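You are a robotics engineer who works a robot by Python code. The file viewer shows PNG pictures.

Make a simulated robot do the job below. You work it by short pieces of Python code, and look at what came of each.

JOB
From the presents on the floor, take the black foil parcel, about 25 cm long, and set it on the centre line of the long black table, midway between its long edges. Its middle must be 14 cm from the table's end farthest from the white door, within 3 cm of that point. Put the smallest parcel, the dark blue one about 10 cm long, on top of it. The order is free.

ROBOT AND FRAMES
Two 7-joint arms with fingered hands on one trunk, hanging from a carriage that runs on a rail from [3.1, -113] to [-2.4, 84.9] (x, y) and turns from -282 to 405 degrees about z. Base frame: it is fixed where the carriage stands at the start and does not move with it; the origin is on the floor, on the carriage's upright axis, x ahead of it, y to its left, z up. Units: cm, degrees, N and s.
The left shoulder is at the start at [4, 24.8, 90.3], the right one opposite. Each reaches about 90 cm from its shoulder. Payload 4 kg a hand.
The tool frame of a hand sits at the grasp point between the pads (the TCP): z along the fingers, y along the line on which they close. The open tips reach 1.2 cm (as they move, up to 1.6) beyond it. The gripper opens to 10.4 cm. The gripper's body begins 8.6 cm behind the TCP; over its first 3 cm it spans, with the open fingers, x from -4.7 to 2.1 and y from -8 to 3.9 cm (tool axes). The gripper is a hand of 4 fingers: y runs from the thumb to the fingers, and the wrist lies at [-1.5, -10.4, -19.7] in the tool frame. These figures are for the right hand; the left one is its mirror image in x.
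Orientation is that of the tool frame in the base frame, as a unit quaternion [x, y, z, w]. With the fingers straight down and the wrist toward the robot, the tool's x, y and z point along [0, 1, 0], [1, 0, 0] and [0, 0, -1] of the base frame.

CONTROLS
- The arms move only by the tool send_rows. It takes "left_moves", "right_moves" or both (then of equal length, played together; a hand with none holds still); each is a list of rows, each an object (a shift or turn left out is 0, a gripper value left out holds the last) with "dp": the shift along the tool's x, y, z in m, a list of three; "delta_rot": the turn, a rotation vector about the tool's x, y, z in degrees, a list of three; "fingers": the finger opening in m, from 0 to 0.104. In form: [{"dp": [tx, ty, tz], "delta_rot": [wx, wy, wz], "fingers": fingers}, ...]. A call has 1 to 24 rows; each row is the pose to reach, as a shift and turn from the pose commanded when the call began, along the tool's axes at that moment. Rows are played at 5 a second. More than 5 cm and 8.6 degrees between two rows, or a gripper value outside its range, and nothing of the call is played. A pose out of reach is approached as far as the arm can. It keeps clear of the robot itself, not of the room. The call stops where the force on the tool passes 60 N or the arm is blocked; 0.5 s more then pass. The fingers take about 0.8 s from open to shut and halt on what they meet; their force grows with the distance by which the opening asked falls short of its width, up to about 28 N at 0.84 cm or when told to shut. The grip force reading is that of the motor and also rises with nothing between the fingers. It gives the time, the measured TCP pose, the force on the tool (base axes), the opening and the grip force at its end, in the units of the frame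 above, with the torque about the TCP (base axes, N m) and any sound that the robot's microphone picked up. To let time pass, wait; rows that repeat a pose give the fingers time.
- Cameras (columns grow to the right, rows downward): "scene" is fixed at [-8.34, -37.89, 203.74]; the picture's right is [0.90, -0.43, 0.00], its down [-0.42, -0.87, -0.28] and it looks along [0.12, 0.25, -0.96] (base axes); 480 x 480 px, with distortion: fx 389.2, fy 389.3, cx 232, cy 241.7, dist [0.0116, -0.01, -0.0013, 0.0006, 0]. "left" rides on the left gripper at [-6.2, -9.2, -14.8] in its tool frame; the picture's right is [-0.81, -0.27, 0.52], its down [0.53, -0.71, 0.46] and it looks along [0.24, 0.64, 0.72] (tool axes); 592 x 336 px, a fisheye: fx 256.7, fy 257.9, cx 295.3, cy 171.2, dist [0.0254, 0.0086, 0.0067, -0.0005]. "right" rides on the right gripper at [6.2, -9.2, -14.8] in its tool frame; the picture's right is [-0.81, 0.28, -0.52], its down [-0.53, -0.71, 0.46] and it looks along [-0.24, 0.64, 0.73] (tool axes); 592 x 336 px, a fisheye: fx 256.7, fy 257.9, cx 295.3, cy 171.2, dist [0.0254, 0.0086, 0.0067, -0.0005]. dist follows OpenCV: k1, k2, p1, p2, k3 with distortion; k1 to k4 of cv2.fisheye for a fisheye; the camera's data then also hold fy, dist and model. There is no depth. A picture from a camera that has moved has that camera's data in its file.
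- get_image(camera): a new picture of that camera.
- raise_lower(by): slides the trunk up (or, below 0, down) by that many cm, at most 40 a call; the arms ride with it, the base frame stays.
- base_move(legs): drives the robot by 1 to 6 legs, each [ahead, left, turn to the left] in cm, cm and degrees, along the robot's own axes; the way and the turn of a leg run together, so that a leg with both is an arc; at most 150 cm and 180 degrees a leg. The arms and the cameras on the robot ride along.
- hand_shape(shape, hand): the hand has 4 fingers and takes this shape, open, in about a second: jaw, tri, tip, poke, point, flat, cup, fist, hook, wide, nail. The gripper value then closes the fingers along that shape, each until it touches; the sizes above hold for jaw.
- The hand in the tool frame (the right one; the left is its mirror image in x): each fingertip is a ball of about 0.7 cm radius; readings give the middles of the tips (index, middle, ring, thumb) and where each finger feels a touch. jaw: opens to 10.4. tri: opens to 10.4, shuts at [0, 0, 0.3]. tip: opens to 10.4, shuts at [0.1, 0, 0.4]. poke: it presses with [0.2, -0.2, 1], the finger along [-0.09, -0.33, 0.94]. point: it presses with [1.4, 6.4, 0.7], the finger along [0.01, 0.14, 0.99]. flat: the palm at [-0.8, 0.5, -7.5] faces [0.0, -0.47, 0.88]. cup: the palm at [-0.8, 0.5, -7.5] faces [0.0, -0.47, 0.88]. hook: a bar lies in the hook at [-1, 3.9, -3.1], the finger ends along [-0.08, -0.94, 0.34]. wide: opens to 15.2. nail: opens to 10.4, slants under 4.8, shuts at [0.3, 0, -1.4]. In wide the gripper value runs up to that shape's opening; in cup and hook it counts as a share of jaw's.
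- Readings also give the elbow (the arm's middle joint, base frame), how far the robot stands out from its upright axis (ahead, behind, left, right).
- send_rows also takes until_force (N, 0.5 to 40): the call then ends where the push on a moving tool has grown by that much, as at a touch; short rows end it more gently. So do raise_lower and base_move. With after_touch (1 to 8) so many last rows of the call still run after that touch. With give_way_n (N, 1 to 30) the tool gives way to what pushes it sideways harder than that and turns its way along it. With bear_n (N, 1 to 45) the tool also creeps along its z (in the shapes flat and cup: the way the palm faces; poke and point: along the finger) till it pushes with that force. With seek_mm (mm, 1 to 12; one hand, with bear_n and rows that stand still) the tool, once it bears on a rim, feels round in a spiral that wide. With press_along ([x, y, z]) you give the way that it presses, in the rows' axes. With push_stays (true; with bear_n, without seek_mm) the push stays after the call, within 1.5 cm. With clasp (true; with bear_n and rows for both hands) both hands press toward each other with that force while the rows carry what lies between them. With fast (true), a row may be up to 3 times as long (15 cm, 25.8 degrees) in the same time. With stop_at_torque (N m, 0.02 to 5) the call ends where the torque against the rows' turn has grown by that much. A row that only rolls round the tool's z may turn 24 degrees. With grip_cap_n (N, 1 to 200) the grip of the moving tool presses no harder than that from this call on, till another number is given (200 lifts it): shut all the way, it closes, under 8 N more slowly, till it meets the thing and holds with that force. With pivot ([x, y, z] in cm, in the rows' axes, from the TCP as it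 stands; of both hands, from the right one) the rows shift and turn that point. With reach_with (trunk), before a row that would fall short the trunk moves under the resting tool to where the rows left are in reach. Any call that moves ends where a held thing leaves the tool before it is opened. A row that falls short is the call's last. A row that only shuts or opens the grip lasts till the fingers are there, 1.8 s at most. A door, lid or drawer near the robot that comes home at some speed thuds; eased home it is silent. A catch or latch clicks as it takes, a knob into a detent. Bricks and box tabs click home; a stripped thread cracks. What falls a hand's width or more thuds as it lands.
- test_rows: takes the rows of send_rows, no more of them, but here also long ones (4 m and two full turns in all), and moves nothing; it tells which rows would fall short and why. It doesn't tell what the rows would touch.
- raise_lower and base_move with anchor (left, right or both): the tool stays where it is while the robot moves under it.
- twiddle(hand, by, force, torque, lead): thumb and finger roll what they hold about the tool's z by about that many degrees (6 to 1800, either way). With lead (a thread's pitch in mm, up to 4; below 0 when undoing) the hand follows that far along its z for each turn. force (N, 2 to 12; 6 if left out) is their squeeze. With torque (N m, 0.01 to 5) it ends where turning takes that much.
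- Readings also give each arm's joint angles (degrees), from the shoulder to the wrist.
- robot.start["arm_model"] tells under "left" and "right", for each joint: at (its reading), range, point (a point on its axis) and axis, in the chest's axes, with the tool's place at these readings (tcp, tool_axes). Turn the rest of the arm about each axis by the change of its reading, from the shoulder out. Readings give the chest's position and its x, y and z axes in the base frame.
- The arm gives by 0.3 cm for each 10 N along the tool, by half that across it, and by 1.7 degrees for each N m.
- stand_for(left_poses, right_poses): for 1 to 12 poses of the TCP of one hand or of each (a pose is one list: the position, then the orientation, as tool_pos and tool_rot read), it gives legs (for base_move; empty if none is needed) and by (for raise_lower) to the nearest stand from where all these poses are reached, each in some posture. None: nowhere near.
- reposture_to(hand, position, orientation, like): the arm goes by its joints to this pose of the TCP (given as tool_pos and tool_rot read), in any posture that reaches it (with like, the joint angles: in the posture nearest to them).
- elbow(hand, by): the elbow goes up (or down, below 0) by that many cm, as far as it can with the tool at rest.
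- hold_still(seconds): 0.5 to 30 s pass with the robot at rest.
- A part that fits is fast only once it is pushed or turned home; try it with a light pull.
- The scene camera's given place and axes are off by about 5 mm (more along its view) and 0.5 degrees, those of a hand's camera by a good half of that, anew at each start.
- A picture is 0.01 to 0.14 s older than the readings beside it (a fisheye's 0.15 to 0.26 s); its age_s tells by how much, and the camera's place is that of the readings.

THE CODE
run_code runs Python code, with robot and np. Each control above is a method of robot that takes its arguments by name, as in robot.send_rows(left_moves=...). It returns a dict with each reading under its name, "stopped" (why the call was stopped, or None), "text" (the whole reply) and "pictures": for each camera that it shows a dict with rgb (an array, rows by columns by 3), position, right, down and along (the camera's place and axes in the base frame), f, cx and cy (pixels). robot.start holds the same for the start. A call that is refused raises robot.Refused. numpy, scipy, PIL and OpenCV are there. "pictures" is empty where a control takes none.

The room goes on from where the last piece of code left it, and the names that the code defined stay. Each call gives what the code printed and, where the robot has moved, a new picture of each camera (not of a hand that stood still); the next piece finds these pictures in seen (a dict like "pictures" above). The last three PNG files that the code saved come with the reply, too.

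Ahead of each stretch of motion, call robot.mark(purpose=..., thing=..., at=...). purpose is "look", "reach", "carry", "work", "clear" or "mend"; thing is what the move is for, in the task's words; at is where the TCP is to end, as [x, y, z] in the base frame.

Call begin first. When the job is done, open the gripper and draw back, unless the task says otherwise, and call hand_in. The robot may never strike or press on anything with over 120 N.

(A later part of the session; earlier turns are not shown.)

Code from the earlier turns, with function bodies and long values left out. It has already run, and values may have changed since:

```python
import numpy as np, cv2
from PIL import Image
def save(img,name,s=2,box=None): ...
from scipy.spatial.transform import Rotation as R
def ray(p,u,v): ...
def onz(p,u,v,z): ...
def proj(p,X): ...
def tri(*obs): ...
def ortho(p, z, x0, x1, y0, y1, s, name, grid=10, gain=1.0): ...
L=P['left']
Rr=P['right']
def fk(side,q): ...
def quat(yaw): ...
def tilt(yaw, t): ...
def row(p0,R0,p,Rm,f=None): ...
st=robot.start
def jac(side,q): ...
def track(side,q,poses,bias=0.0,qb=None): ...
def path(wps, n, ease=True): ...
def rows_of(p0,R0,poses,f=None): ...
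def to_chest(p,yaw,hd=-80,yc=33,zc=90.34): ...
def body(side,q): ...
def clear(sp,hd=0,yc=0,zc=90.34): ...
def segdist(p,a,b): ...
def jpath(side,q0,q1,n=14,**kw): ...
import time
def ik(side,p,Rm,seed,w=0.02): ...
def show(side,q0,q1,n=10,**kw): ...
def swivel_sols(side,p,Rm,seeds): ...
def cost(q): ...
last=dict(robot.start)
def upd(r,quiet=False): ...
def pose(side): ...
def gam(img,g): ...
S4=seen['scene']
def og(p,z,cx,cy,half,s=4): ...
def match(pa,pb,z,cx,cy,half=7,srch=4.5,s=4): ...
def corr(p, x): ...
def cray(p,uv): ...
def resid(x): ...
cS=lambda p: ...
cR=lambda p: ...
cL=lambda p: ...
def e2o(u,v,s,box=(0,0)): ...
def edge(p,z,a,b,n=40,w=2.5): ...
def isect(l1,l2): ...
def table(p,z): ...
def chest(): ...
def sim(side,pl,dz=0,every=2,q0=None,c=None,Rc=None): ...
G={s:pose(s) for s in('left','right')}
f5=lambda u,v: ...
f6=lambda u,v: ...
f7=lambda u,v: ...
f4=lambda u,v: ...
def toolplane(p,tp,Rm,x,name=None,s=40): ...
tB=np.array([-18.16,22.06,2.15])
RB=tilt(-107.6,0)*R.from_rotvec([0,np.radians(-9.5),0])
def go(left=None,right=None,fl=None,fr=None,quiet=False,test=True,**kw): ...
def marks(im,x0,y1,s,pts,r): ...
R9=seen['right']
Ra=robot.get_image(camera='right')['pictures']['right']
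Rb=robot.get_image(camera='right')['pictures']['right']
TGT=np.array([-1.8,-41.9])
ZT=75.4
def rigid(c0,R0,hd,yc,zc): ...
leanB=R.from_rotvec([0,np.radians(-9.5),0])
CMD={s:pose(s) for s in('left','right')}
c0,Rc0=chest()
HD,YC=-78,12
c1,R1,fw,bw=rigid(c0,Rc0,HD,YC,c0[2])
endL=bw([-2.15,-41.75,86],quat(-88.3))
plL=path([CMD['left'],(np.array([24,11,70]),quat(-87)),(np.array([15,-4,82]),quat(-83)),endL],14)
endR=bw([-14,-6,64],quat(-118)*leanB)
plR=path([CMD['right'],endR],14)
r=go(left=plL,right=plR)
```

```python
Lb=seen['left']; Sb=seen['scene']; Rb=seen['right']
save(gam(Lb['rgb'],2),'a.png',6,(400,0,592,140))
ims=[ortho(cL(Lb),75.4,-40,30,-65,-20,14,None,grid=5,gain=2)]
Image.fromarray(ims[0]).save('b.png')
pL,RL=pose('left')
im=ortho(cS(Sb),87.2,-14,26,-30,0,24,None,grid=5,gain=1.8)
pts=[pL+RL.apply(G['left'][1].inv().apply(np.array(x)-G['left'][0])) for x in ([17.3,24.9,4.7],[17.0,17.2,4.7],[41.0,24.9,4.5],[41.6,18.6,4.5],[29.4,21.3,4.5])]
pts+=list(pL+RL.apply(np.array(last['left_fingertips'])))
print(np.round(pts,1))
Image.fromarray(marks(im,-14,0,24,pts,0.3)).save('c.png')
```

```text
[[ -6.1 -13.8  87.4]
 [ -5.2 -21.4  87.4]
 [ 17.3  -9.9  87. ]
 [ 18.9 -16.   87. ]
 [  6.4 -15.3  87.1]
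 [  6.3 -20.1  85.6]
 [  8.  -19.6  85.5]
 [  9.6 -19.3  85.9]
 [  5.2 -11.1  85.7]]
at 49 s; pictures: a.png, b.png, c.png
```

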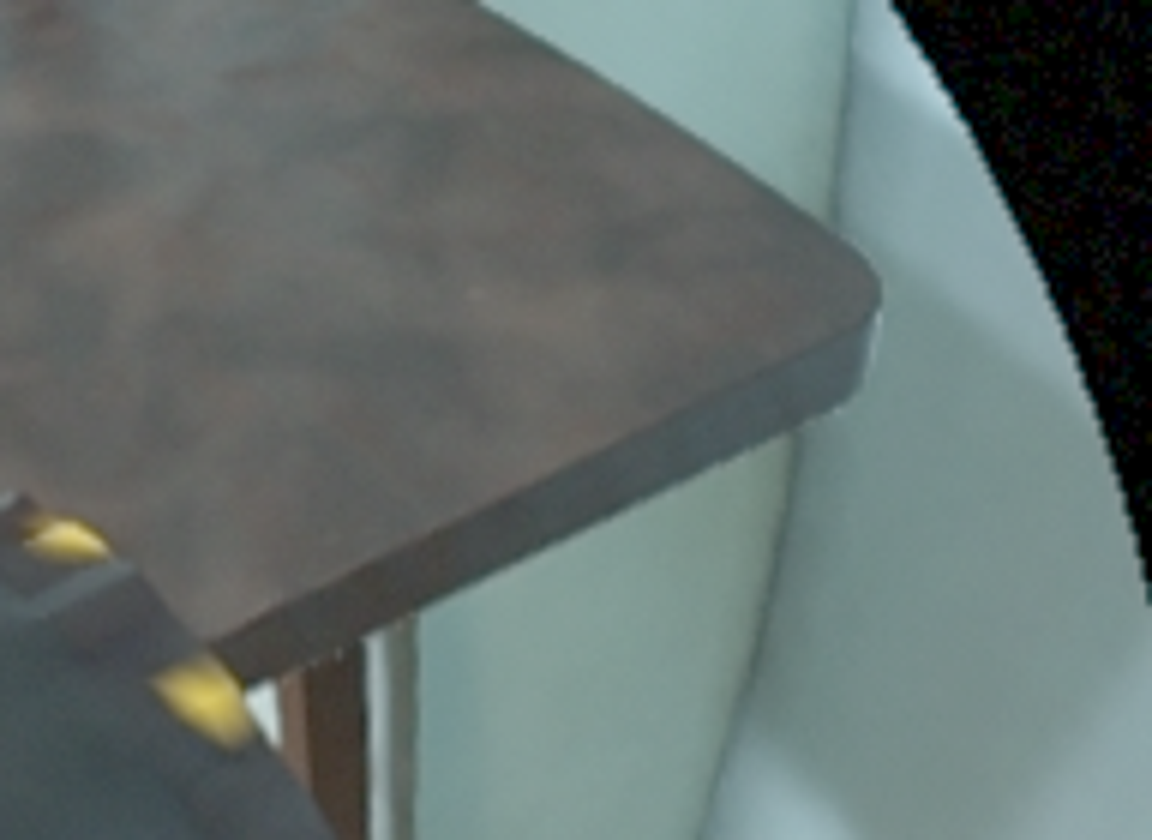

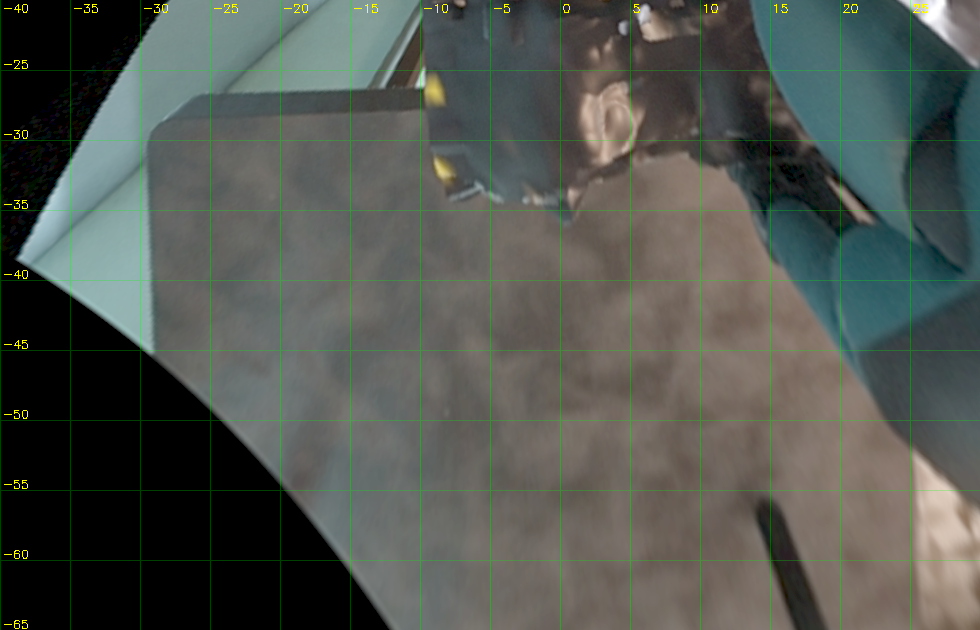

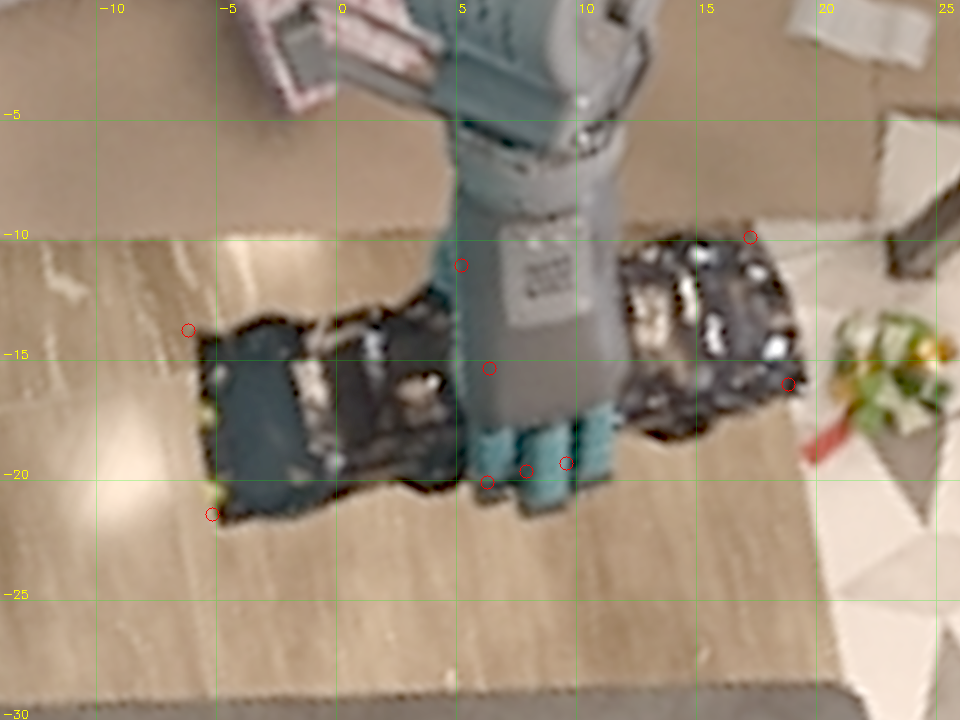

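```python
robot.mark(purpose='carry',thing='black foil parcel',at=[-2.2,-41.7,86])
r=upd(robot.base_move(legs=[[24.9,-7.8,-9.5]]))
CMD={s:pose(s) for s in('left','right')}
Lc=seen['left']
```

```text
t: 51.0
left_tool_pos: [-2.3, -41.29, 85.77]
left_tool_rot: [1.0, 0.011, -0.002, 0.002]
left_contact_force: [0.3, 0.2, -1.5]
left_moment: [0.01, -0.01, 0.0]
left_width: 7.6
left_grasp_force: 15.3
left_shape: jaw
left_fingertips: [[-0.61, 4.76, 0.36], [1.07, 4.61, 0.44], [2.77, 4.59, 0.02], [0.02, -4.32, 0.23]]
left_touch: [[-0.63, 4.24, 0.36], [1.05, 4.16, 0.42], [2.74, 4.14, 0.09], [0.03, -3.82, 0.31]]
left_joint angles: [34.7, -3.3, -59.5, 79.3, 0.0, -75.6, 51.2]
left_elbow: [24.3, -6.12, 102.14]
right_tool_pos: [-14.02, -5.39, 64.11]
right_tool_rot: [0.967, -0.24, -0.08, -0.018]
right_contact_force: [0.3, 0.2, -0.5]
right_moment: [-0.01, -0.01, 0.0]
right_width: 4.38
right_grasp_force: 9.7
right_shape: jaw
right_fingertips: [[0.55, 2.78, 0.4], [-1.13, 2.98, 0.48], [-2.67, 3.0, 0.0], [0.07, -3.11, 0.33]]
right_touch: [[0.54, 2.22, 0.39], [-1.13, 2.36, 0.35], [-2.64, 2.38, 0.02], [0.09, -2.62, 0.33]]
right_joint angles: [45.6, 16.8, -139.1, 102.8, -158.4, 97.7, -15.1]
right_elbow: [-26.6, -18.63, 104.12]
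trunk travel left (down, up): [-40.1, 36.2]
robot x, y, heading: [-0.65, 12.88, -78.2]
stands out: [59.8, 9.4, 31.3, 39.7]
chest position: [-0.38, 12.69, 127.77]
chest axes: [[0.2042, -0.9789, 0.0001], [0.9789, 0.2042, -0.0002], [0.0002, 0.0001, 1.0]]
at 51 s; pictures: scene, right, left
```

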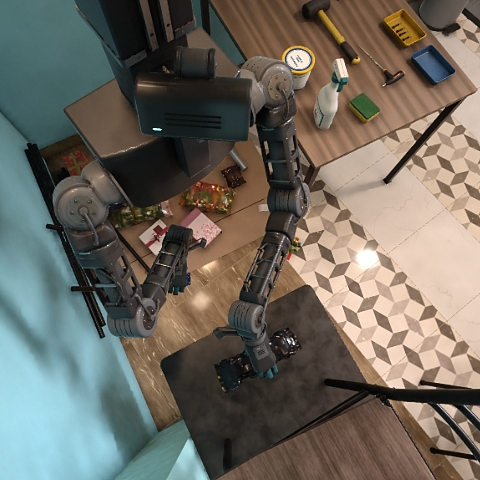

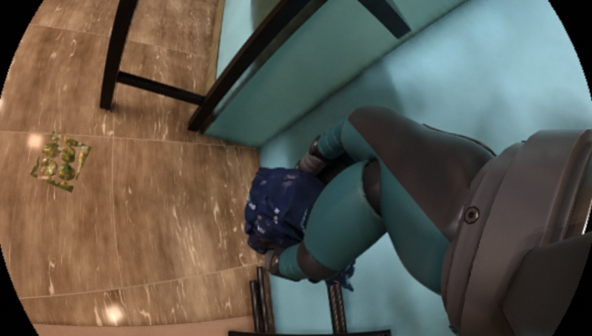

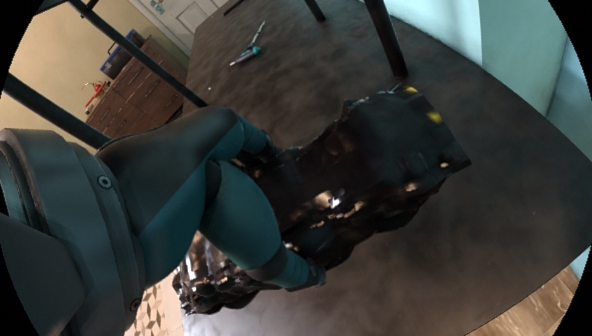

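```python
Sc=seen['scene']
im=ortho(cS(Sc),87.0,-20,16,-52,-30,28,None,grid=1,gain=2)
Image.fromarray(im).save('a.png')
for z in (74.5,75,75.5): print(z,table(cS(S4),z)[:3])
```

```text
74.5 (array([-30.02140745, -28.82342778]), array([ 26.2685233 , -27.16748262]), array([ -1.46476619, -41.98940114]))
75 (array([-29.97978312, -28.8695011 ]), array([ 26.05098182, -27.21316417]), array([ -1.55072449, -42.03521959]))
75.5 (array([-29.86834287, -28.91424516]), array([ 25.812191  , -27.26409701]), array([ -1.61335406, -42.08302709]))
at 51 s; pictures: a.png
```

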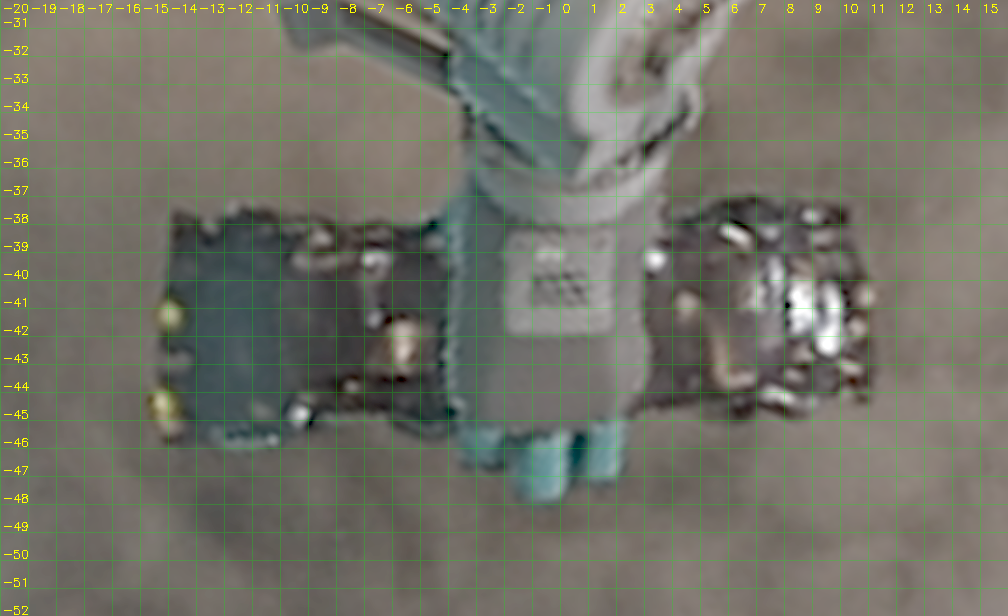

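```python
p,Rm=CMD['left']; xy=p[:2]+[0.05,-0.7]
robot.mark(purpose='carry',thing='black foil parcel',at=[xy[0],xy[1],78])
pl=path([(p,Rm),(np.r_[xy,81.5],quat(-88.5))],3,ease=False)+[(np.r_[xy,z],quat(-88.5)) for z in np.arange(81,76.4,-0.45)]
r=go(left=pl,until_force=3.5)
```

```text
t: 55.3
left_tool_pos: [-2.2, -41.79, 77.89]
left_tool_rot: [1.0, 0.011, -0.001, 0.001]
left_contact_force: [-0.1, 1.2, -1.1]
left_moment: [0.04, 0.0, 0.01]
left_width: 7.56
left_grasp_force: 15.0
left_shape: jaw
left_fingertips: [[-0.61, 4.76, 0.36], [1.07, 4.61, 0.44], [2.7, 4.6, 0.05], [0.06, -4.39, 0.24]]
left_touch: [[-0.67, 4.22, 0.35], [1.13, 4.22, 0.33], [2.74, 4.04, -0.04], [0.01, -3.92, 0.27]]
left_joint angles: [43.4, -1.6, -77.5, 65.3, 8.7, -62.4, 65.9]
left_elbow: [25.43, -9.2, 104.79]
right_tool_pos: [-13.98, -5.41, 64.1]
right_tool_rot: [0.967, -0.24, -0.08, -0.018]
right_contact_force: [0.6, -0.8, -1.3]
right_moment: [0.02, 0.0, 0.01]
right_width: 4.38
right_grasp_force: 10.1
right_shape: jaw
right_fingertips: [[0.55, 2.78, 0.4], [-1.13, 2.98, 0.48], [-2.67, 3.0, 0.0], [0.07, -3.11, 0.33]]
right_touch: [[0.63, 2.26, 0.36], [-1.11, 2.44, 0.37], [-2.72, 2.35, 0.09], [0.13, -2.6, 0.25]]
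right_joint angles: [45.5, 16.7, -139.2, 102.4, -158.4, 97.5, -15.1]
right_elbow: [-26.96, -18.28, 104.15]
left joints allow a turn about the tool's z of: [90.0, -40.0]
trunk travel left (down, up): [-40.2, 36.1]
robot x, y, heading: [-0.65, 12.83, -78.2]
stands out: [60.5, 9.4, 30.7, 39.6]
chest position: [-0.41, 12.65, 128.05]
chest axes: [[0.204, -0.979, 0.0001], [0.979, 0.204, 0.0], [-0.0001, 0.0, 1.0]]
stopped in row 13 (left hand): the force on the tool changed by as much as was asked; the commanded pose now lies on the row's line, as far along as the tool got
at 55 s; pictures: scene, left
```

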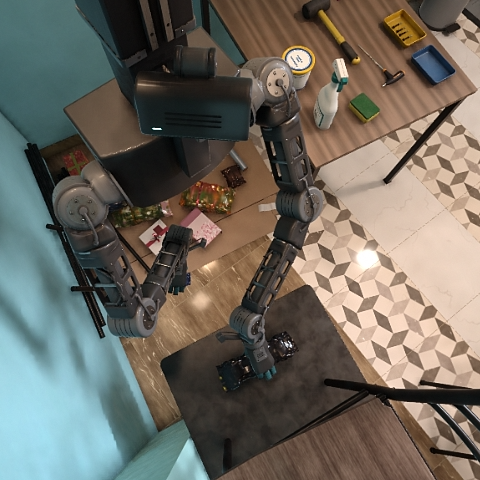

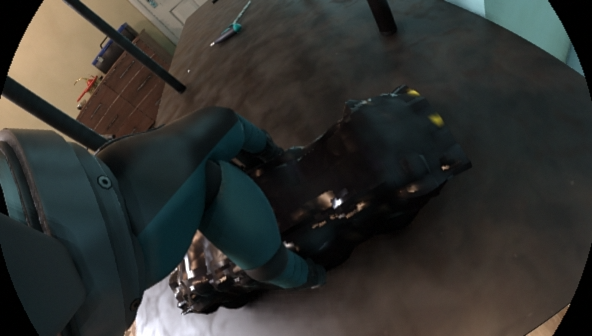

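```python
p,Rm=CMD['left']
endL=(np.array([19,-17,84]),tilt(-116,-16))
plL=path([(p,Rm),(p+[0,0.2,7],Rm),(p+[6,9,10],tilt(-97,-5)),endL],12)
q=sim('left',plL,0,1)
def camof(side,p,Rm):
    b=L if side=='left' else Rr; p0=np.array(st[side+'_tool_pos']);R0=R.from_quat(st[side+'_tool_rot']);D=Rm*R0.inv()
    c=dict(b); c['position']=p+D.apply(b['position']-p0)
    for k in('right','down','along'): c[k]=D.apply(b[k])
    return c
c=camof('left',*endL); print(c['position'],proj(c,[[-14,-42,80],[-2,-42,82],[11,-42,79],[-4,-42,88]]).round())
print(robot.test_rows(left_moves=rows_of(p,Rm,plL))['text'])
```

```text
[ -2.2 -41.8  80.3] [ 44.  -0. -77.  70.  10. -66.  65.] [ 26. -10. 105.] 0.0 2.3 black
    [ -2.2 -41.7  84.1] [ 46.   1. -75.  76.  12. -71.  64.] [ 27. -10. 106.] 0.0 5.9 chair
    [ -1.7 -40.7  86. ] [ 46.   4. -75.  82.  12. -73.  63.] [ 29. -10. 106.] 0.0 6.9 chair
    [  0.6 -37.3  87.2] [ 45.  12. -76.  95.  11. -75.  63.] [ 33.  -8. 106.] 0.0 9.4 black
    [  3.3 -33.5  87.9] [ 42.  20. -77. 106.   9. -75.  63.] [ 38.  -6. 105.] 0.0 9.9 black
    [  5.6 -30.6  87.9] [ 40.  28. -78. 114.   7. -72.  63.] [ 41.  -3. 106.] 0.0 9.9 black
    [  8.  -27.8  87.7] [ 38.  36. -79. 121.   5. -68.  63.] [ 45.  -0. 106.] 0.0 10.4 bottle
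    [ 10.5 -25.   87.3] [ 36.  44. -81. 127.   2. -62.  63.] [ 48.   3. 108.] 0.0 6.6 bottle
    [ 13.2 -22.3  86.7] [ 33.  52. -82. 131.  -3. -55.  64.] [ 51.   6. 110.] 0.0 2.9 bottle
    [ 16.  -19.7  85.6] [ 30.  60. -83. 133.  -9. -45.  66.] [ 53.  10. 112.] 0.0 0.6 bottle
    [ 18.  -17.9  84.6] [ 27.  66. -83. 133. -15. -38.  69.] [ 54.  12. 114.] 0.0 0.5 bottle
    [ 19. -17.  84.] [ 25.  68. -82. 132. -19. -35.  71.] [ 54.  13. 115.] 0.0 0.9 bottle
[19.02178099 -2.56606995 95.68846392] [[361.  46.]
 [316.  73.]
 [276. 136.]
 [305.  40.]]
every row is in reach
left fingertips at the last pose, as now bent (base frame): [[16.2, -20.9, 84.9], [17.8, -21.5, 84.9], [19.3, -22.1, 85.3], [20.6, -13.2, 82.6]]
at 55 s; pictures: scene
```

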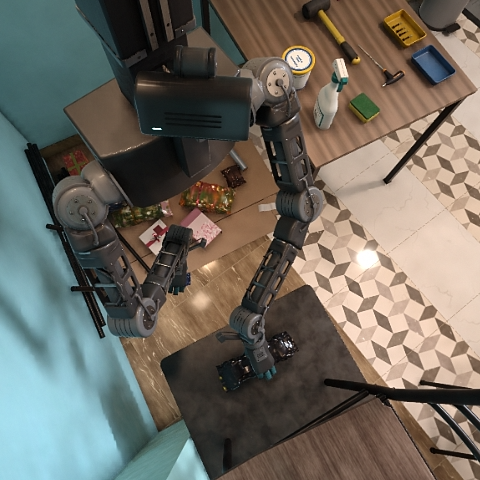

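```python
for e_,yw,tl in (([16,-26,85],-105,-10),([18,-24,84],-100,-5),([14,-22,83],-100,-10),([20,-28,86],-110,-5),([16,-20,80],-100,-10)):
    endL=(np.array(e_,float),tilt(yw,tl))
    plL=path([(p,Rm),(p+[0,0.2,7],Rm),(p+[6,8,9.5],tilt(-92,-3)),endL],12)
    c=camof('left',*endL); print(e_,yw,tl,c['position'].round(),proj(c,[[-14,-42,80],[-2,-42,82],[11,-42,79],[-4,-42,88]]).round().tolist())
    q=sim('left',plL,0,20)
```

```text
[16, -26, 85] -105 -10 [ 13. -13.  98.] [[418.0, 31.0], [360.0, 64.0], [302.0, 142.0], [350.0, 18.0]]
    [ 16. -26.  85.] [ 35.  51. -79. 124.   2. -54.  63.] [ 50.   5. 110.] 0.0 3.9 bottle
[18, -24, 84] -100 -5 [ 14. -13.  98.] [[427.0, 3.0], [367.0, 32.0], [306.0, 107.0], [359.0, -14.0]]
    [ 18. -24.  84.] [ 34.  53. -78. 125.   5. -59.  65.] [ 51.   6. 110.] 0.0 3.0 bottle
[14, -22, 83] -100 -10 [10. -9. 96.] [[405.0, 20.0], [342.0, 52.0], [282.0, 125.0], [331.0, 8.0]]
    [ 14. -22.  83.] [ 30.  48. -83. 126.  -9. -61.  72.] [ 49.   6. 108.] 0.0 2.9 bottle
[20, -28, 86] -110 -5 [ 18. -16. 100.] [[419.0, 15.0], [371.0, 48.0], [318.0, 127.0], [361.0, 2.0]]
    [ 20. -28.  86.] [ 41.  55. -77. 121.  21. -48.  48.] [ 52.   5. 113.] 0.0 5.1 bottle
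[16, -20, 80] -100 -10 [12. -7. 93.] [[398.0, -3.0], [335.0, 26.0], [277.0, 97.0], [324.0, -17.0]]
    [ 16. -20.  80.] [ 27.  52. -84. 124. -15. -56.  76.] [ 50.   8. 108.] 0.0 0.6 bottle
at 55 s; pictures: none, as the robot has not moved
```

```python
p,Rm=CMD['left']
robot.mark(purpose='clear',thing='black foil parcel',at=[16,-29,86])
endL=(np.array([16,-29,86.]),tilt(-104,-12))
plL=[(p+[0,0,-0.05],Rm)]*3+path([(p,Rm),(p+[0,0.1,7.2],Rm),(p+[6,6,9.5],tilt(-93,-4)),endL],10)
sim('left',plL,0,3)
r=go(left=plL,fl=[0.085,0.095,0.104]+[0.104]*10)
Ld=seen['left']
```

```text
[ -2.2 -41.8  77.8] [ 43.  -1. -78.  66.   9. -62.  66.] [ 26.  -9. 105.] 0.0 -0.2 black
    [ -2.2 -41.8  80.2] [ 44.  -0. -77.  70.  10. -66.  65.] [ 26. -10. 105.] 0.0 2.2 black
    [  0.6 -38.7  86.9] [ 45.  10. -75.  91.  11. -75.  64.] [ 32.  -9. 106.] 0.0 8.9 chair
    [  9.4 -32.1  87.2] [ 40.  33. -77. 114.   7. -68.  63.] [ 43.  -2. 106.] 0.0 8.9 black
    [ 16. -29.  86.] [ 36.  49. -77. 121.   3. -53.  62.] [ 50.   4. 109.] 0.0 5.1 bottle
t: 59.2
left_tool_pos: [16.07, -28.94, 85.98]
left_tool_rot: [0.988, -0.117, -0.012, 0.102]
left_contact_force: [0.1, 0.6, 0.0]
left_moment: [-0.01, 0.04, -0.01]
left_width: 10.11
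left_grasp_force: 0.1
left_shape: jaw
left_fingertips: [[-0.77, 5.74, 0.28], [1.11, 5.89, 0.37], [2.73, 6.0, -0.07], [0.0, -5.88, 0.24]]
left_joint angles: [37.4, 48.7, -78.4, 121.5, 3.3, -53.5, 63.6]
left_elbow: [49.72, 3.65, 109.56]
right_tool_pos: [-14.0, -5.4, 64.11]
right_tool_rot: [0.967, -0.24, -0.08, -0.018]
right_contact_force: [0.3, 0.5, -0.8]
right_moment: [0.01, 0.0, -0.01]
right_width: 4.38
right_grasp_force: 9.7
right_shape: jaw
right_fingertips: [[0.55, 2.78, 0.4], [-1.13, 2.98, 0.48], [-2.67, 3.0, 0.0], [0.07, -3.11, 0.33]]
right_touch: [[0.64, 2.27, 0.45], [-1.13, 2.34, 0.38], [-2.66, 2.43, 0.03], [0.07, -2.66, 0.23]]
right_joint angles: [45.6, 16.8, -139.1, 102.7, -158.4, 97.6, -15.1]
right_elbow: [-26.92, -18.42, 104.12]
left joints allow a turn about the tool's z of: [50.0, -110.0]
trunk travel left (down, up): [-40.2, 36.1]
robot x, y, heading: [-0.64, 12.83, -78.2]
stands out: [51.5, 9.4, 54.3, 39.7]
chest position: [-0.35, 12.61, 127.92]
chest axes: [[0.204, -0.979, -0.0001], [0.979, 0.204, 0.0], [0.0, -0.0001, 1.0]]
at 59 s; pictures: scene, left
```

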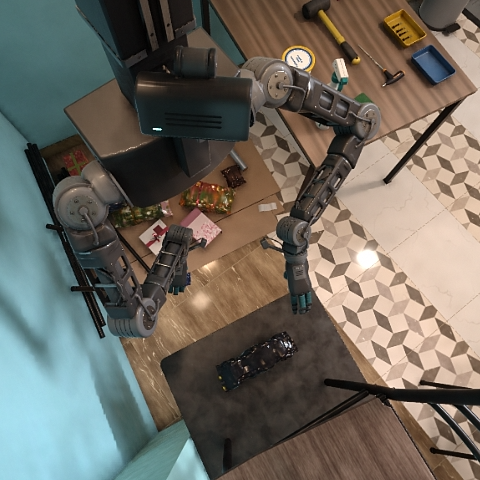

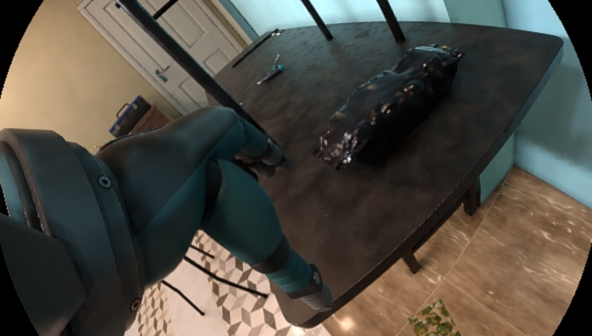

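```python
Sd=seen['scene']
def side(p,c,ang,d,name=None,s=36,g=2.2,x0=-16,x1=16,z0=73,z1=90):
    u=np.array([np.cos(np.radians(ang)),np.sin(np.radians(ang))]);n=np.array([-u[1],u[0]])
    xs=np.arange(x0,x1,1/s);zs=np.arange(z1,z0,-1/s);X,Z=np.meshgrid(xs,zs)
    W=np.stack([c[0]+X*u[0]+d*n[0],c[1]+X*u[1]+d*n[1],Z],-1)
    uv=proj(p,W).astype(np.float32); im=np.ascontiguousarray(gam(cv2.remap(np.asarray(p['rgb']).astype(np.uint8),uv[...,0],uv[...,1],cv2.INTER_CUBIC),g)); ov=im.copy()
    for x in range(x0,x1): cv2.line(ov,(int((x-x0)*s),0),(int((x-x0)*s),im.shape[0]),(0,255,0),1)
    for z in range(z0,z1): cv2.line(ov,(0,int((z1-z)*s)),(im.shape[1],int((z1-z)*s)),(0,255,0),1)
    im=cv2.addWeighted(im,0.85,ov,0.15,0)
    for x in range(x0,x1): cv2.putText(im,str(x),(int((x-x0)*s)+2,12),0,0.4,(255,255,0),1)
    for z in range(z0,z1): cv2.putText(im,str(z),(2,int((z1-z)*s)-2),0,0.4,(255,255,0),1)
    if name: Image.fromarray(im).save(name)
    return im
Image.fromarray(ortho(cS(Sd),79.2,-20,16,-52,-30,28,None,grid=1,gain=2)).save('a.png')
Image.fromarray(np.vstack([side(cL(Ld),(-1.9,-41.8),1.7,-2.8,z1=86),side(cL(Ld),(-1.9,-41.8),1.7,2.8,z1=86)])).save('b.png')
save(gam(Ld['rgb'],2.2),'c.png',7,(300,30,480,185))
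```

```text
at 59 s; pictures: a.png, b.png, c.png
```

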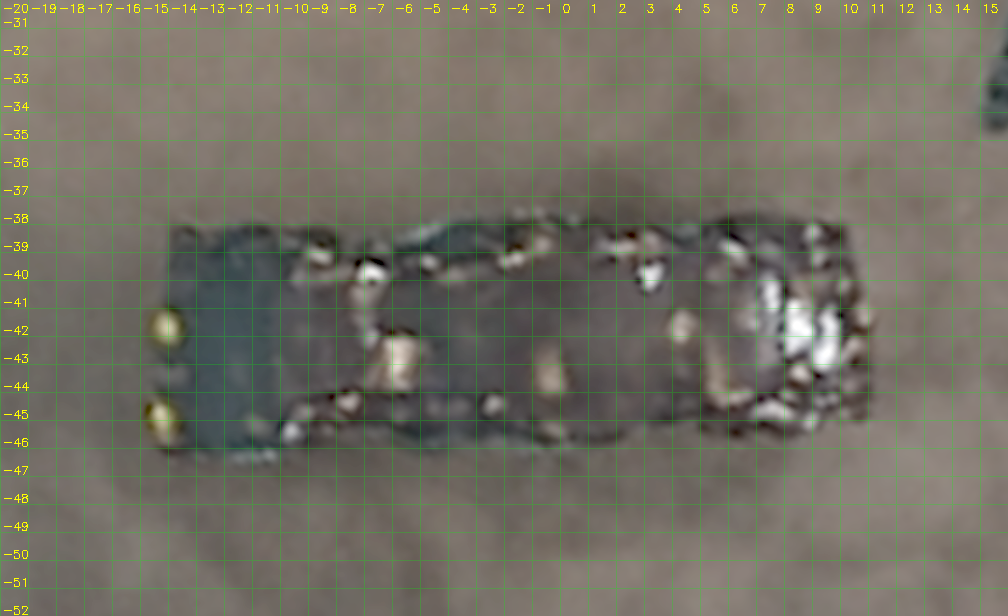

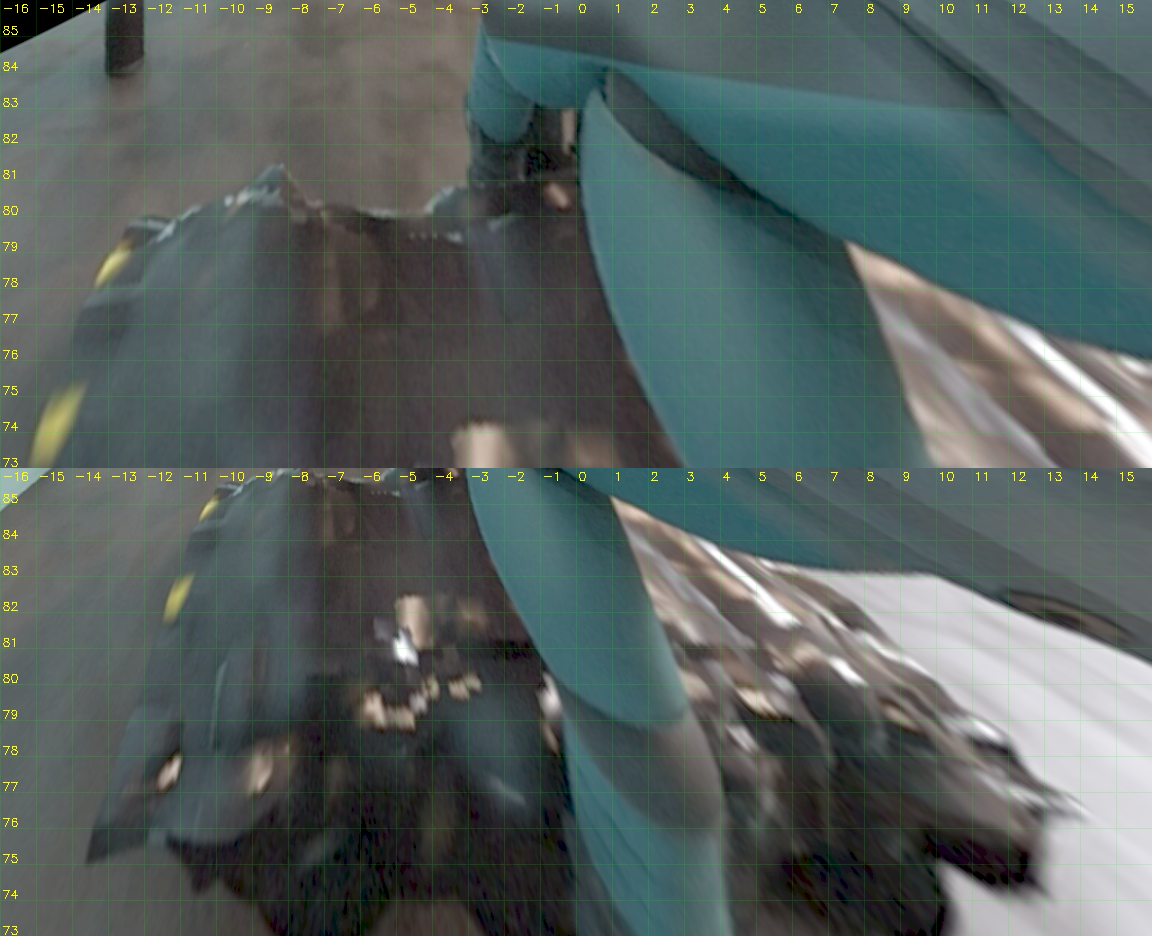

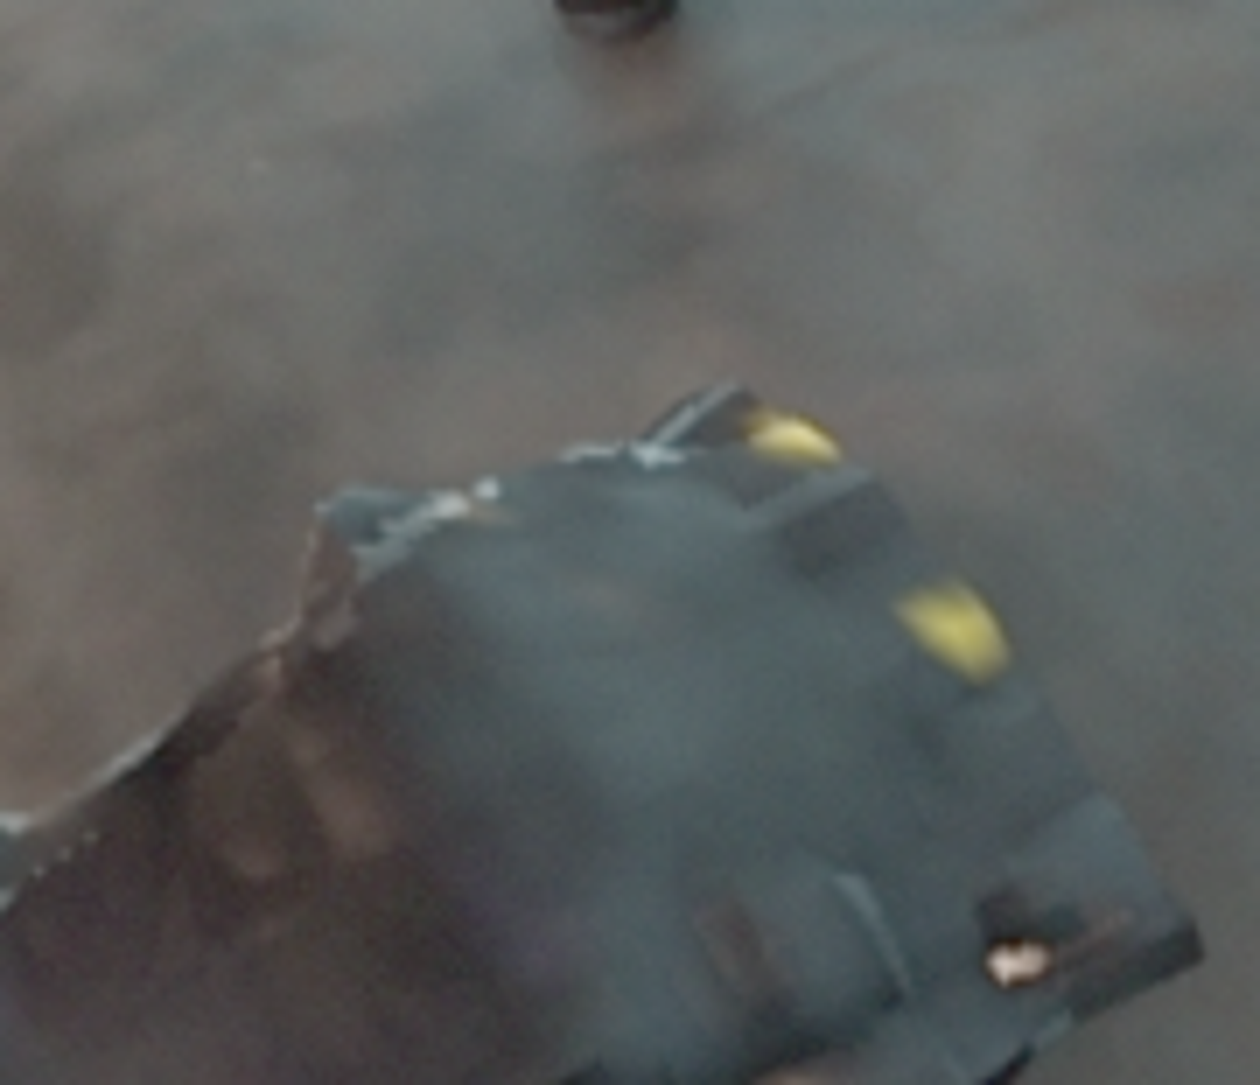

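```python
Le=seen['left']; print(Le['position'])
Image.fromarray(np.vstack([side(cL(Le),(-1.9,-41.8),1.7,-2.6,z1=86),side(cL(Le),(-1.9,-41.8),1.7,2.6,z1=86)])).save('b.png')
save(gam(Le['rgb'],2.2),'c.png',7,(300,30,480,185))
```

```text
[ 12.93 -15.59  98.49]
at 59 s; pictures: b.png, c.png
```

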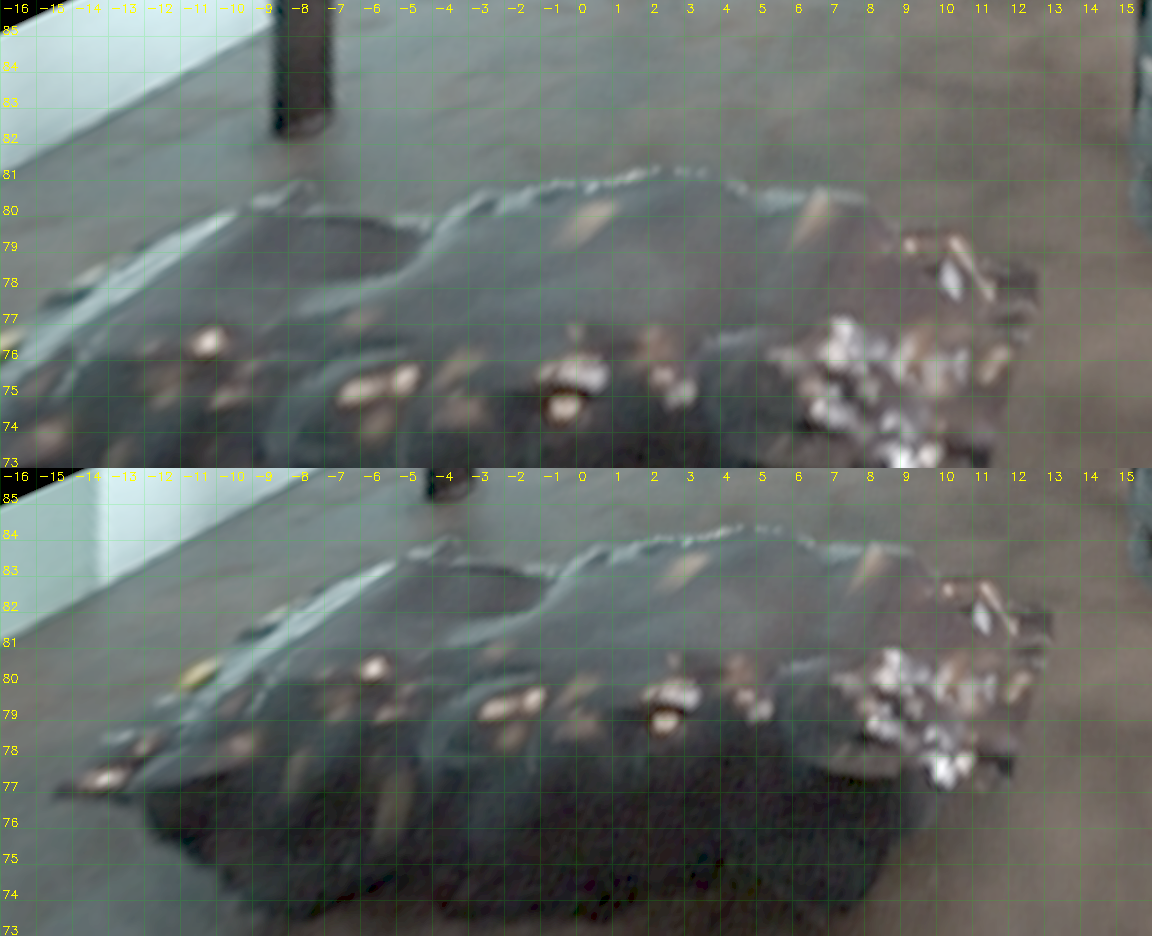

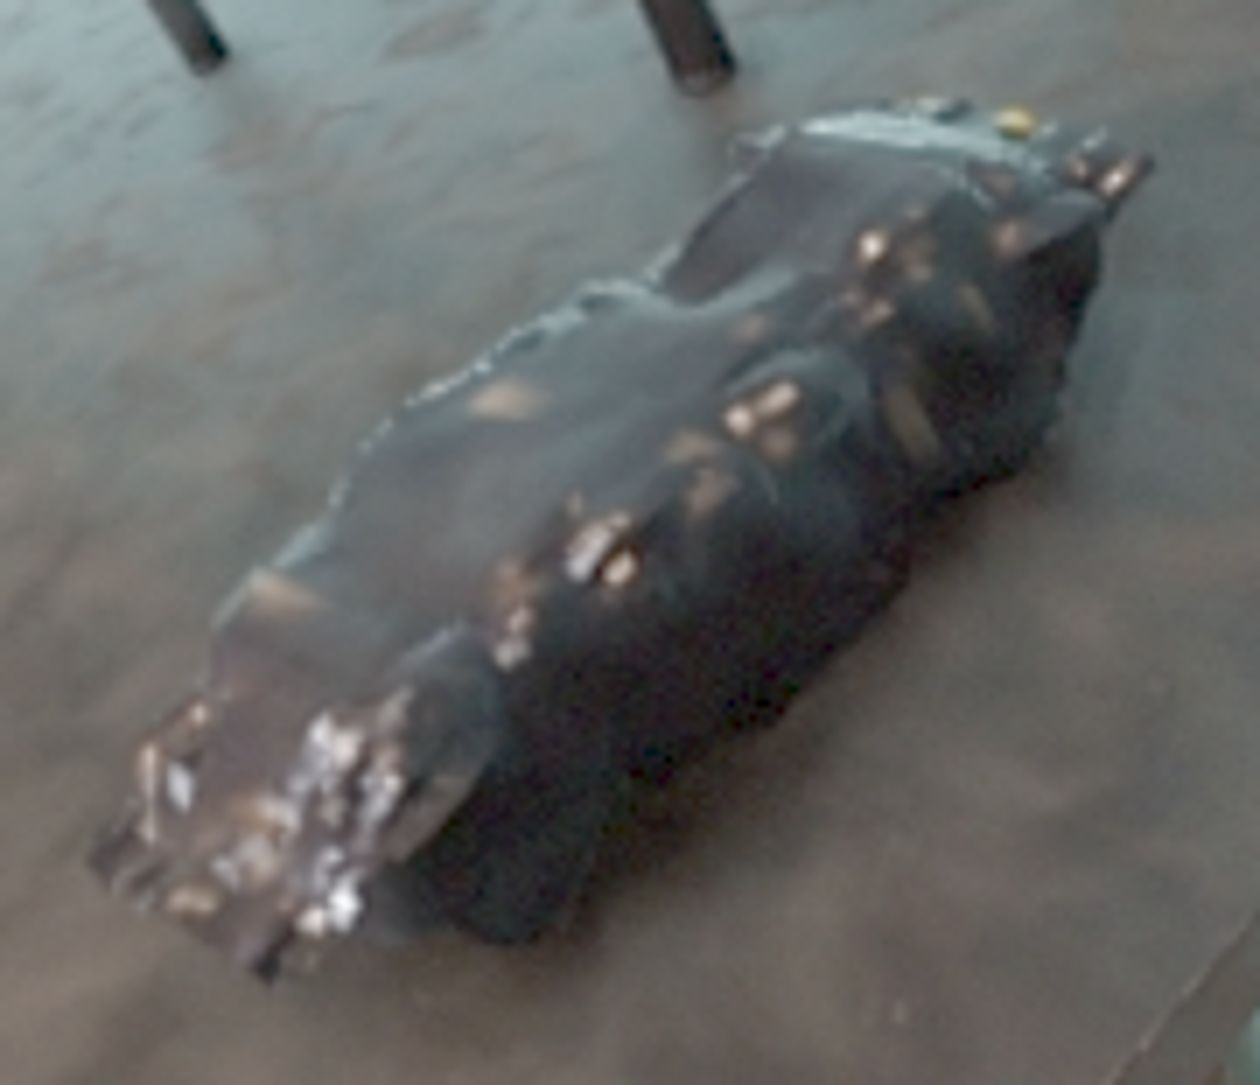

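```python
CB=np.array([-1.85,-41.95])
def lean(yaw,l): return quat(yaw)*R.from_rotvec([0,np.radians(l),0])
RP=lean(-88.3,-5); tP=np.array([CB[0]+1.5,CB[1]+0.05,86.5])
p,Rm=CMD['right']
plR=path([(p,Rm),([-9,-13,80],lean(-108,-9.5)),([-4.5,-26,88.5],lean(-97,-8)),([-1.5,-37,89],lean(-90,-6)),(tP,RP)],18)
q=sim('right',plR,0,2)
c_,Rc_=chest(); spL=body('left',last['left_joint angles'])[0]
o=track('right',last['right_joint angles'],[(Rc_.inv().apply(a-c_),Rc_.inv()*b) for a,b in plR])
dm=[(np.linalg.norm(body('right',k[0])[0][:,None,:3]-spL[None,:,:3],axis=2)-body('right',k[0])[0][:,None,3]-spL[None,:,3]).min() for k in o]; print(np.round(dm,1))
assert min(dm)>2
robot.mark(purpose='carry',thing='dark blue parcel',at=list(tP))
r=go(right=plR)
```

```text
[-12.7  -6.7  68.8] [  51.   18. -138.  112. -157.  102.  -17.] [-27. -21. 106.] 0.0 12.7 black
    [-11.   -9.2  74.5] [  59.   19. -136.  121. -154.  106.  -22.] [-27. -23. 110.] 0.0 10.0 black
    [ -9.3 -12.3  79.2] [  66.   21. -132.  127. -150.  107.  -27.] [-28. -25. 113.] 0.0 7.9 black
    [ -7.6 -16.4  83.4] [  74.   23. -129.  131. -146.  105.  -35.] [-28. -27. 118.] 0.0 7.1 black
    [ -5.9 -21.6  87.1] [  82.   27. -125.  131. -143.   99.  -45.] [-30. -28. 122.] 0.0 9.3 black
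    [ -4.1 -27.2  88.6] [  87.   29. -124.  127. -142.   91.  -55.] [-31. -28. 125.] 0.0 10.7 black
    [ -2.5 -33.3  88.9] [  90.   30. -123.  119. -141.   82.  -64.] [-31. -28. 126.] 0.0 11.1 black
    [ -1.  -39.1  88.4] [  90.   29. -122.  109. -140.   73.  -72.] [-31. -28. 126.] 0.0 8.4 chair
    [ -0.4 -41.9  86.5] [  88.   27. -122.  102. -140.   68.  -75.] [-30. -28. 125.] 0.0 5.6 chair
[20.9 18.4 15.7 13.2 10.8  8.6  6.6  4.7  3.2  2.2  2.   2.3  3.3  5.
  5.8  5.8  5.8  5.8]
Traceback (most recent call last):
  File "code47", line 11, in <module>
    assert min(dm)>2
           ^^^^^^^^^
AssertionError
at 59 s; pictures: none, as the robot has not moved
```

```python
plR=path([(p,Rm),([-12,-14,80],lean(-108,-8)),([-9.5,-27,88.5],lean(-97,-6)),([-4.5,-39,89],lean(-90,-5)),(tP,RP)],18)
q=sim('right',plR,0,2)
o=track('right',last['right_joint angles'],[(Rc_.inv().apply(a-c_),Rc_.inv()*b) for a,b in plR])
dm=[(np.linalg.norm(body('right',k[0])[0][:,None,:3]-spL[None,:,:3],axis=2)-body('right',k[0])[0][:,None,3]-spL[None,:,3]).min() for k in o]; print(np.round(dm,1))
assert min(dm)>4
r=go(right=plR)
```

```text
[-13.6  -7.   68.9] [  52.   19. -139.  113. -158.  102.  -17.] [-28. -21. 107.] 0.0 12.3 black
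    [-12.9 -10.   74.7] [  61.   23. -138.  123. -156.  104.  -21.] [-29. -24. 111.] 0.0 9.2 black
    [-12.1 -13.6  79.5] [  70.   26. -137.  131. -154.  104.  -27.] [-30. -26. 115.] 0.0 6.8 black
    [-11.3 -18.1  83.9] [  80.   31. -135.  135. -151.   99.  -35.] [-32. -27. 121.] 0.0 6.7 black
    [-10.3 -23.7  87.6] [  89.   36. -133.  136. -148.   92.  -46.] [-35. -27. 126.] 0.0 9.7 black
    [ -8.8 -29.4  88.7] [  94.   37. -132.  130. -146.   83.  -55.] [-36. -27. 128.] 0.0 10.8 black
    [ -6.5 -35.8  88.9] [  96.   35. -130.  120. -142.   74.  -64.] [-35. -27. 129.] 0.0 11.0 black
    [ -3.  -40.4  88.4] [  95.   30. -127.  109. -139.   68.  -70.] [-32. -28. 128.] 0.0 7.1 chair
    [ -0.3 -41.9  86.5] [  92.   25. -127.  102. -138.   65.  -72.] [-29. -29. 127.] 0.0 5.6 chair
[21.1 18.6 16.2 14.  12.  10.2  8.9  7.8  7.2  7.1  7.3  7.7  8.5  9.5
  9.3  8.1  6.6  5.8]
t: 63.3
left_tool_pos: [16.06, -28.97, 85.97]
left_tool_rot: [0.988, -0.117, -0.012, 0.103]
left_contact_force: [-0.4, 0.2, 0.4]
left_moment: [-0.02, -0.03, -0.01]
left_width: 10.11
left_grasp_force: 0.0
left_shape: jaw
left_fingertips: [[-0.77, 5.74, 0.28], [1.11, 5.89, 0.37], [2.73, 6.0, -0.07], [0.0, -5.88, 0.24]]
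left_joint angles: [38.5, 48.8, -79.6, 121.4, 3.2, -53.6, 64.4]
left_elbow: [49.85, 3.34, 109.98]
right_tool_pos: [-0.2, -41.82, 86.49]
right_tool_rot: [0.999, 0.012, -0.043, 0.002]
right_contact_force: [0.1, 0.2, -0.6]
right_moment: [-0.02, 0.01, -0.04]
right_width: 4.37
right_grasp_force: 10.0
right_shape: jaw
right_fingertips: [[0.55, 2.78, 0.4], [-1.13, 2.98, 0.48], [-2.67, 3.0, 0.0], [0.07, -3.11, 0.33]]
right_touch: [[0.59, 2.33, 0.32], [-1.05, 2.37, 0.43], [-2.7, 2.33, -0.01], [0.12, -2.62, 0.28]]
right_joint angles: [91.2, 25.1, -126.1, 101.7, -138.5, 65.7, -71.6]
right_elbow: [-28.78, -28.61, 126.57]
right joints allow a turn about the tool's z of: [290.0, -60.0]
trunk travel left (down, up): [-40.2, 36.1]
robot x, y, heading: [-0.64, 12.83, -78.2]
stands out: [59.8, 9.4, 54.3, 44.1]
chest position: [-0.35, 12.61, 127.94]
chest axes: [[0.204, -0.979, -0.0001], [0.979, 0.204, -0.0001], [0.0001, 0.0, 1.0]]
at 63 s; pictures: scene, right
```

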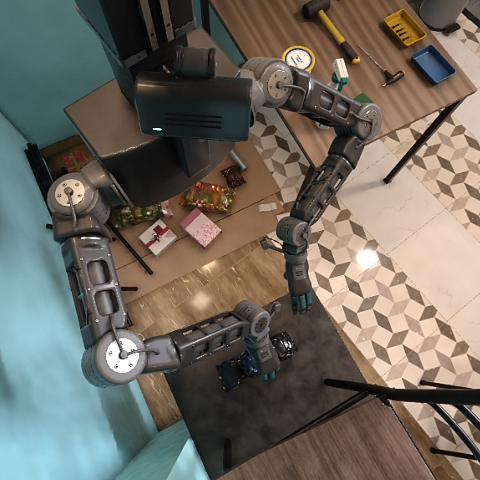

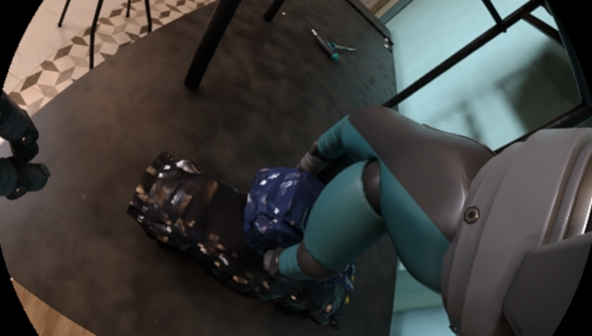

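```python
Sf=seen['scene']; Rf=seen['right']
Lf=robot.get_image(camera='left')['pictures']['left']
Image.fromarray(ortho(cS(Sf),86.5,-16,12,-50,-33,36,None,grid=1,gain=2)).save('a.png')
Image.fromarray(side(cL(Lf),(-1.9,-41.8),1.7,2.4,z1=92,z0=76)).save('b.png')
save(gam(Lf['rgb'],2.0),'c.png',7,(300,0,480,185))
```

```text
at 63 s; pictures: a.png, b.png, c.png
```

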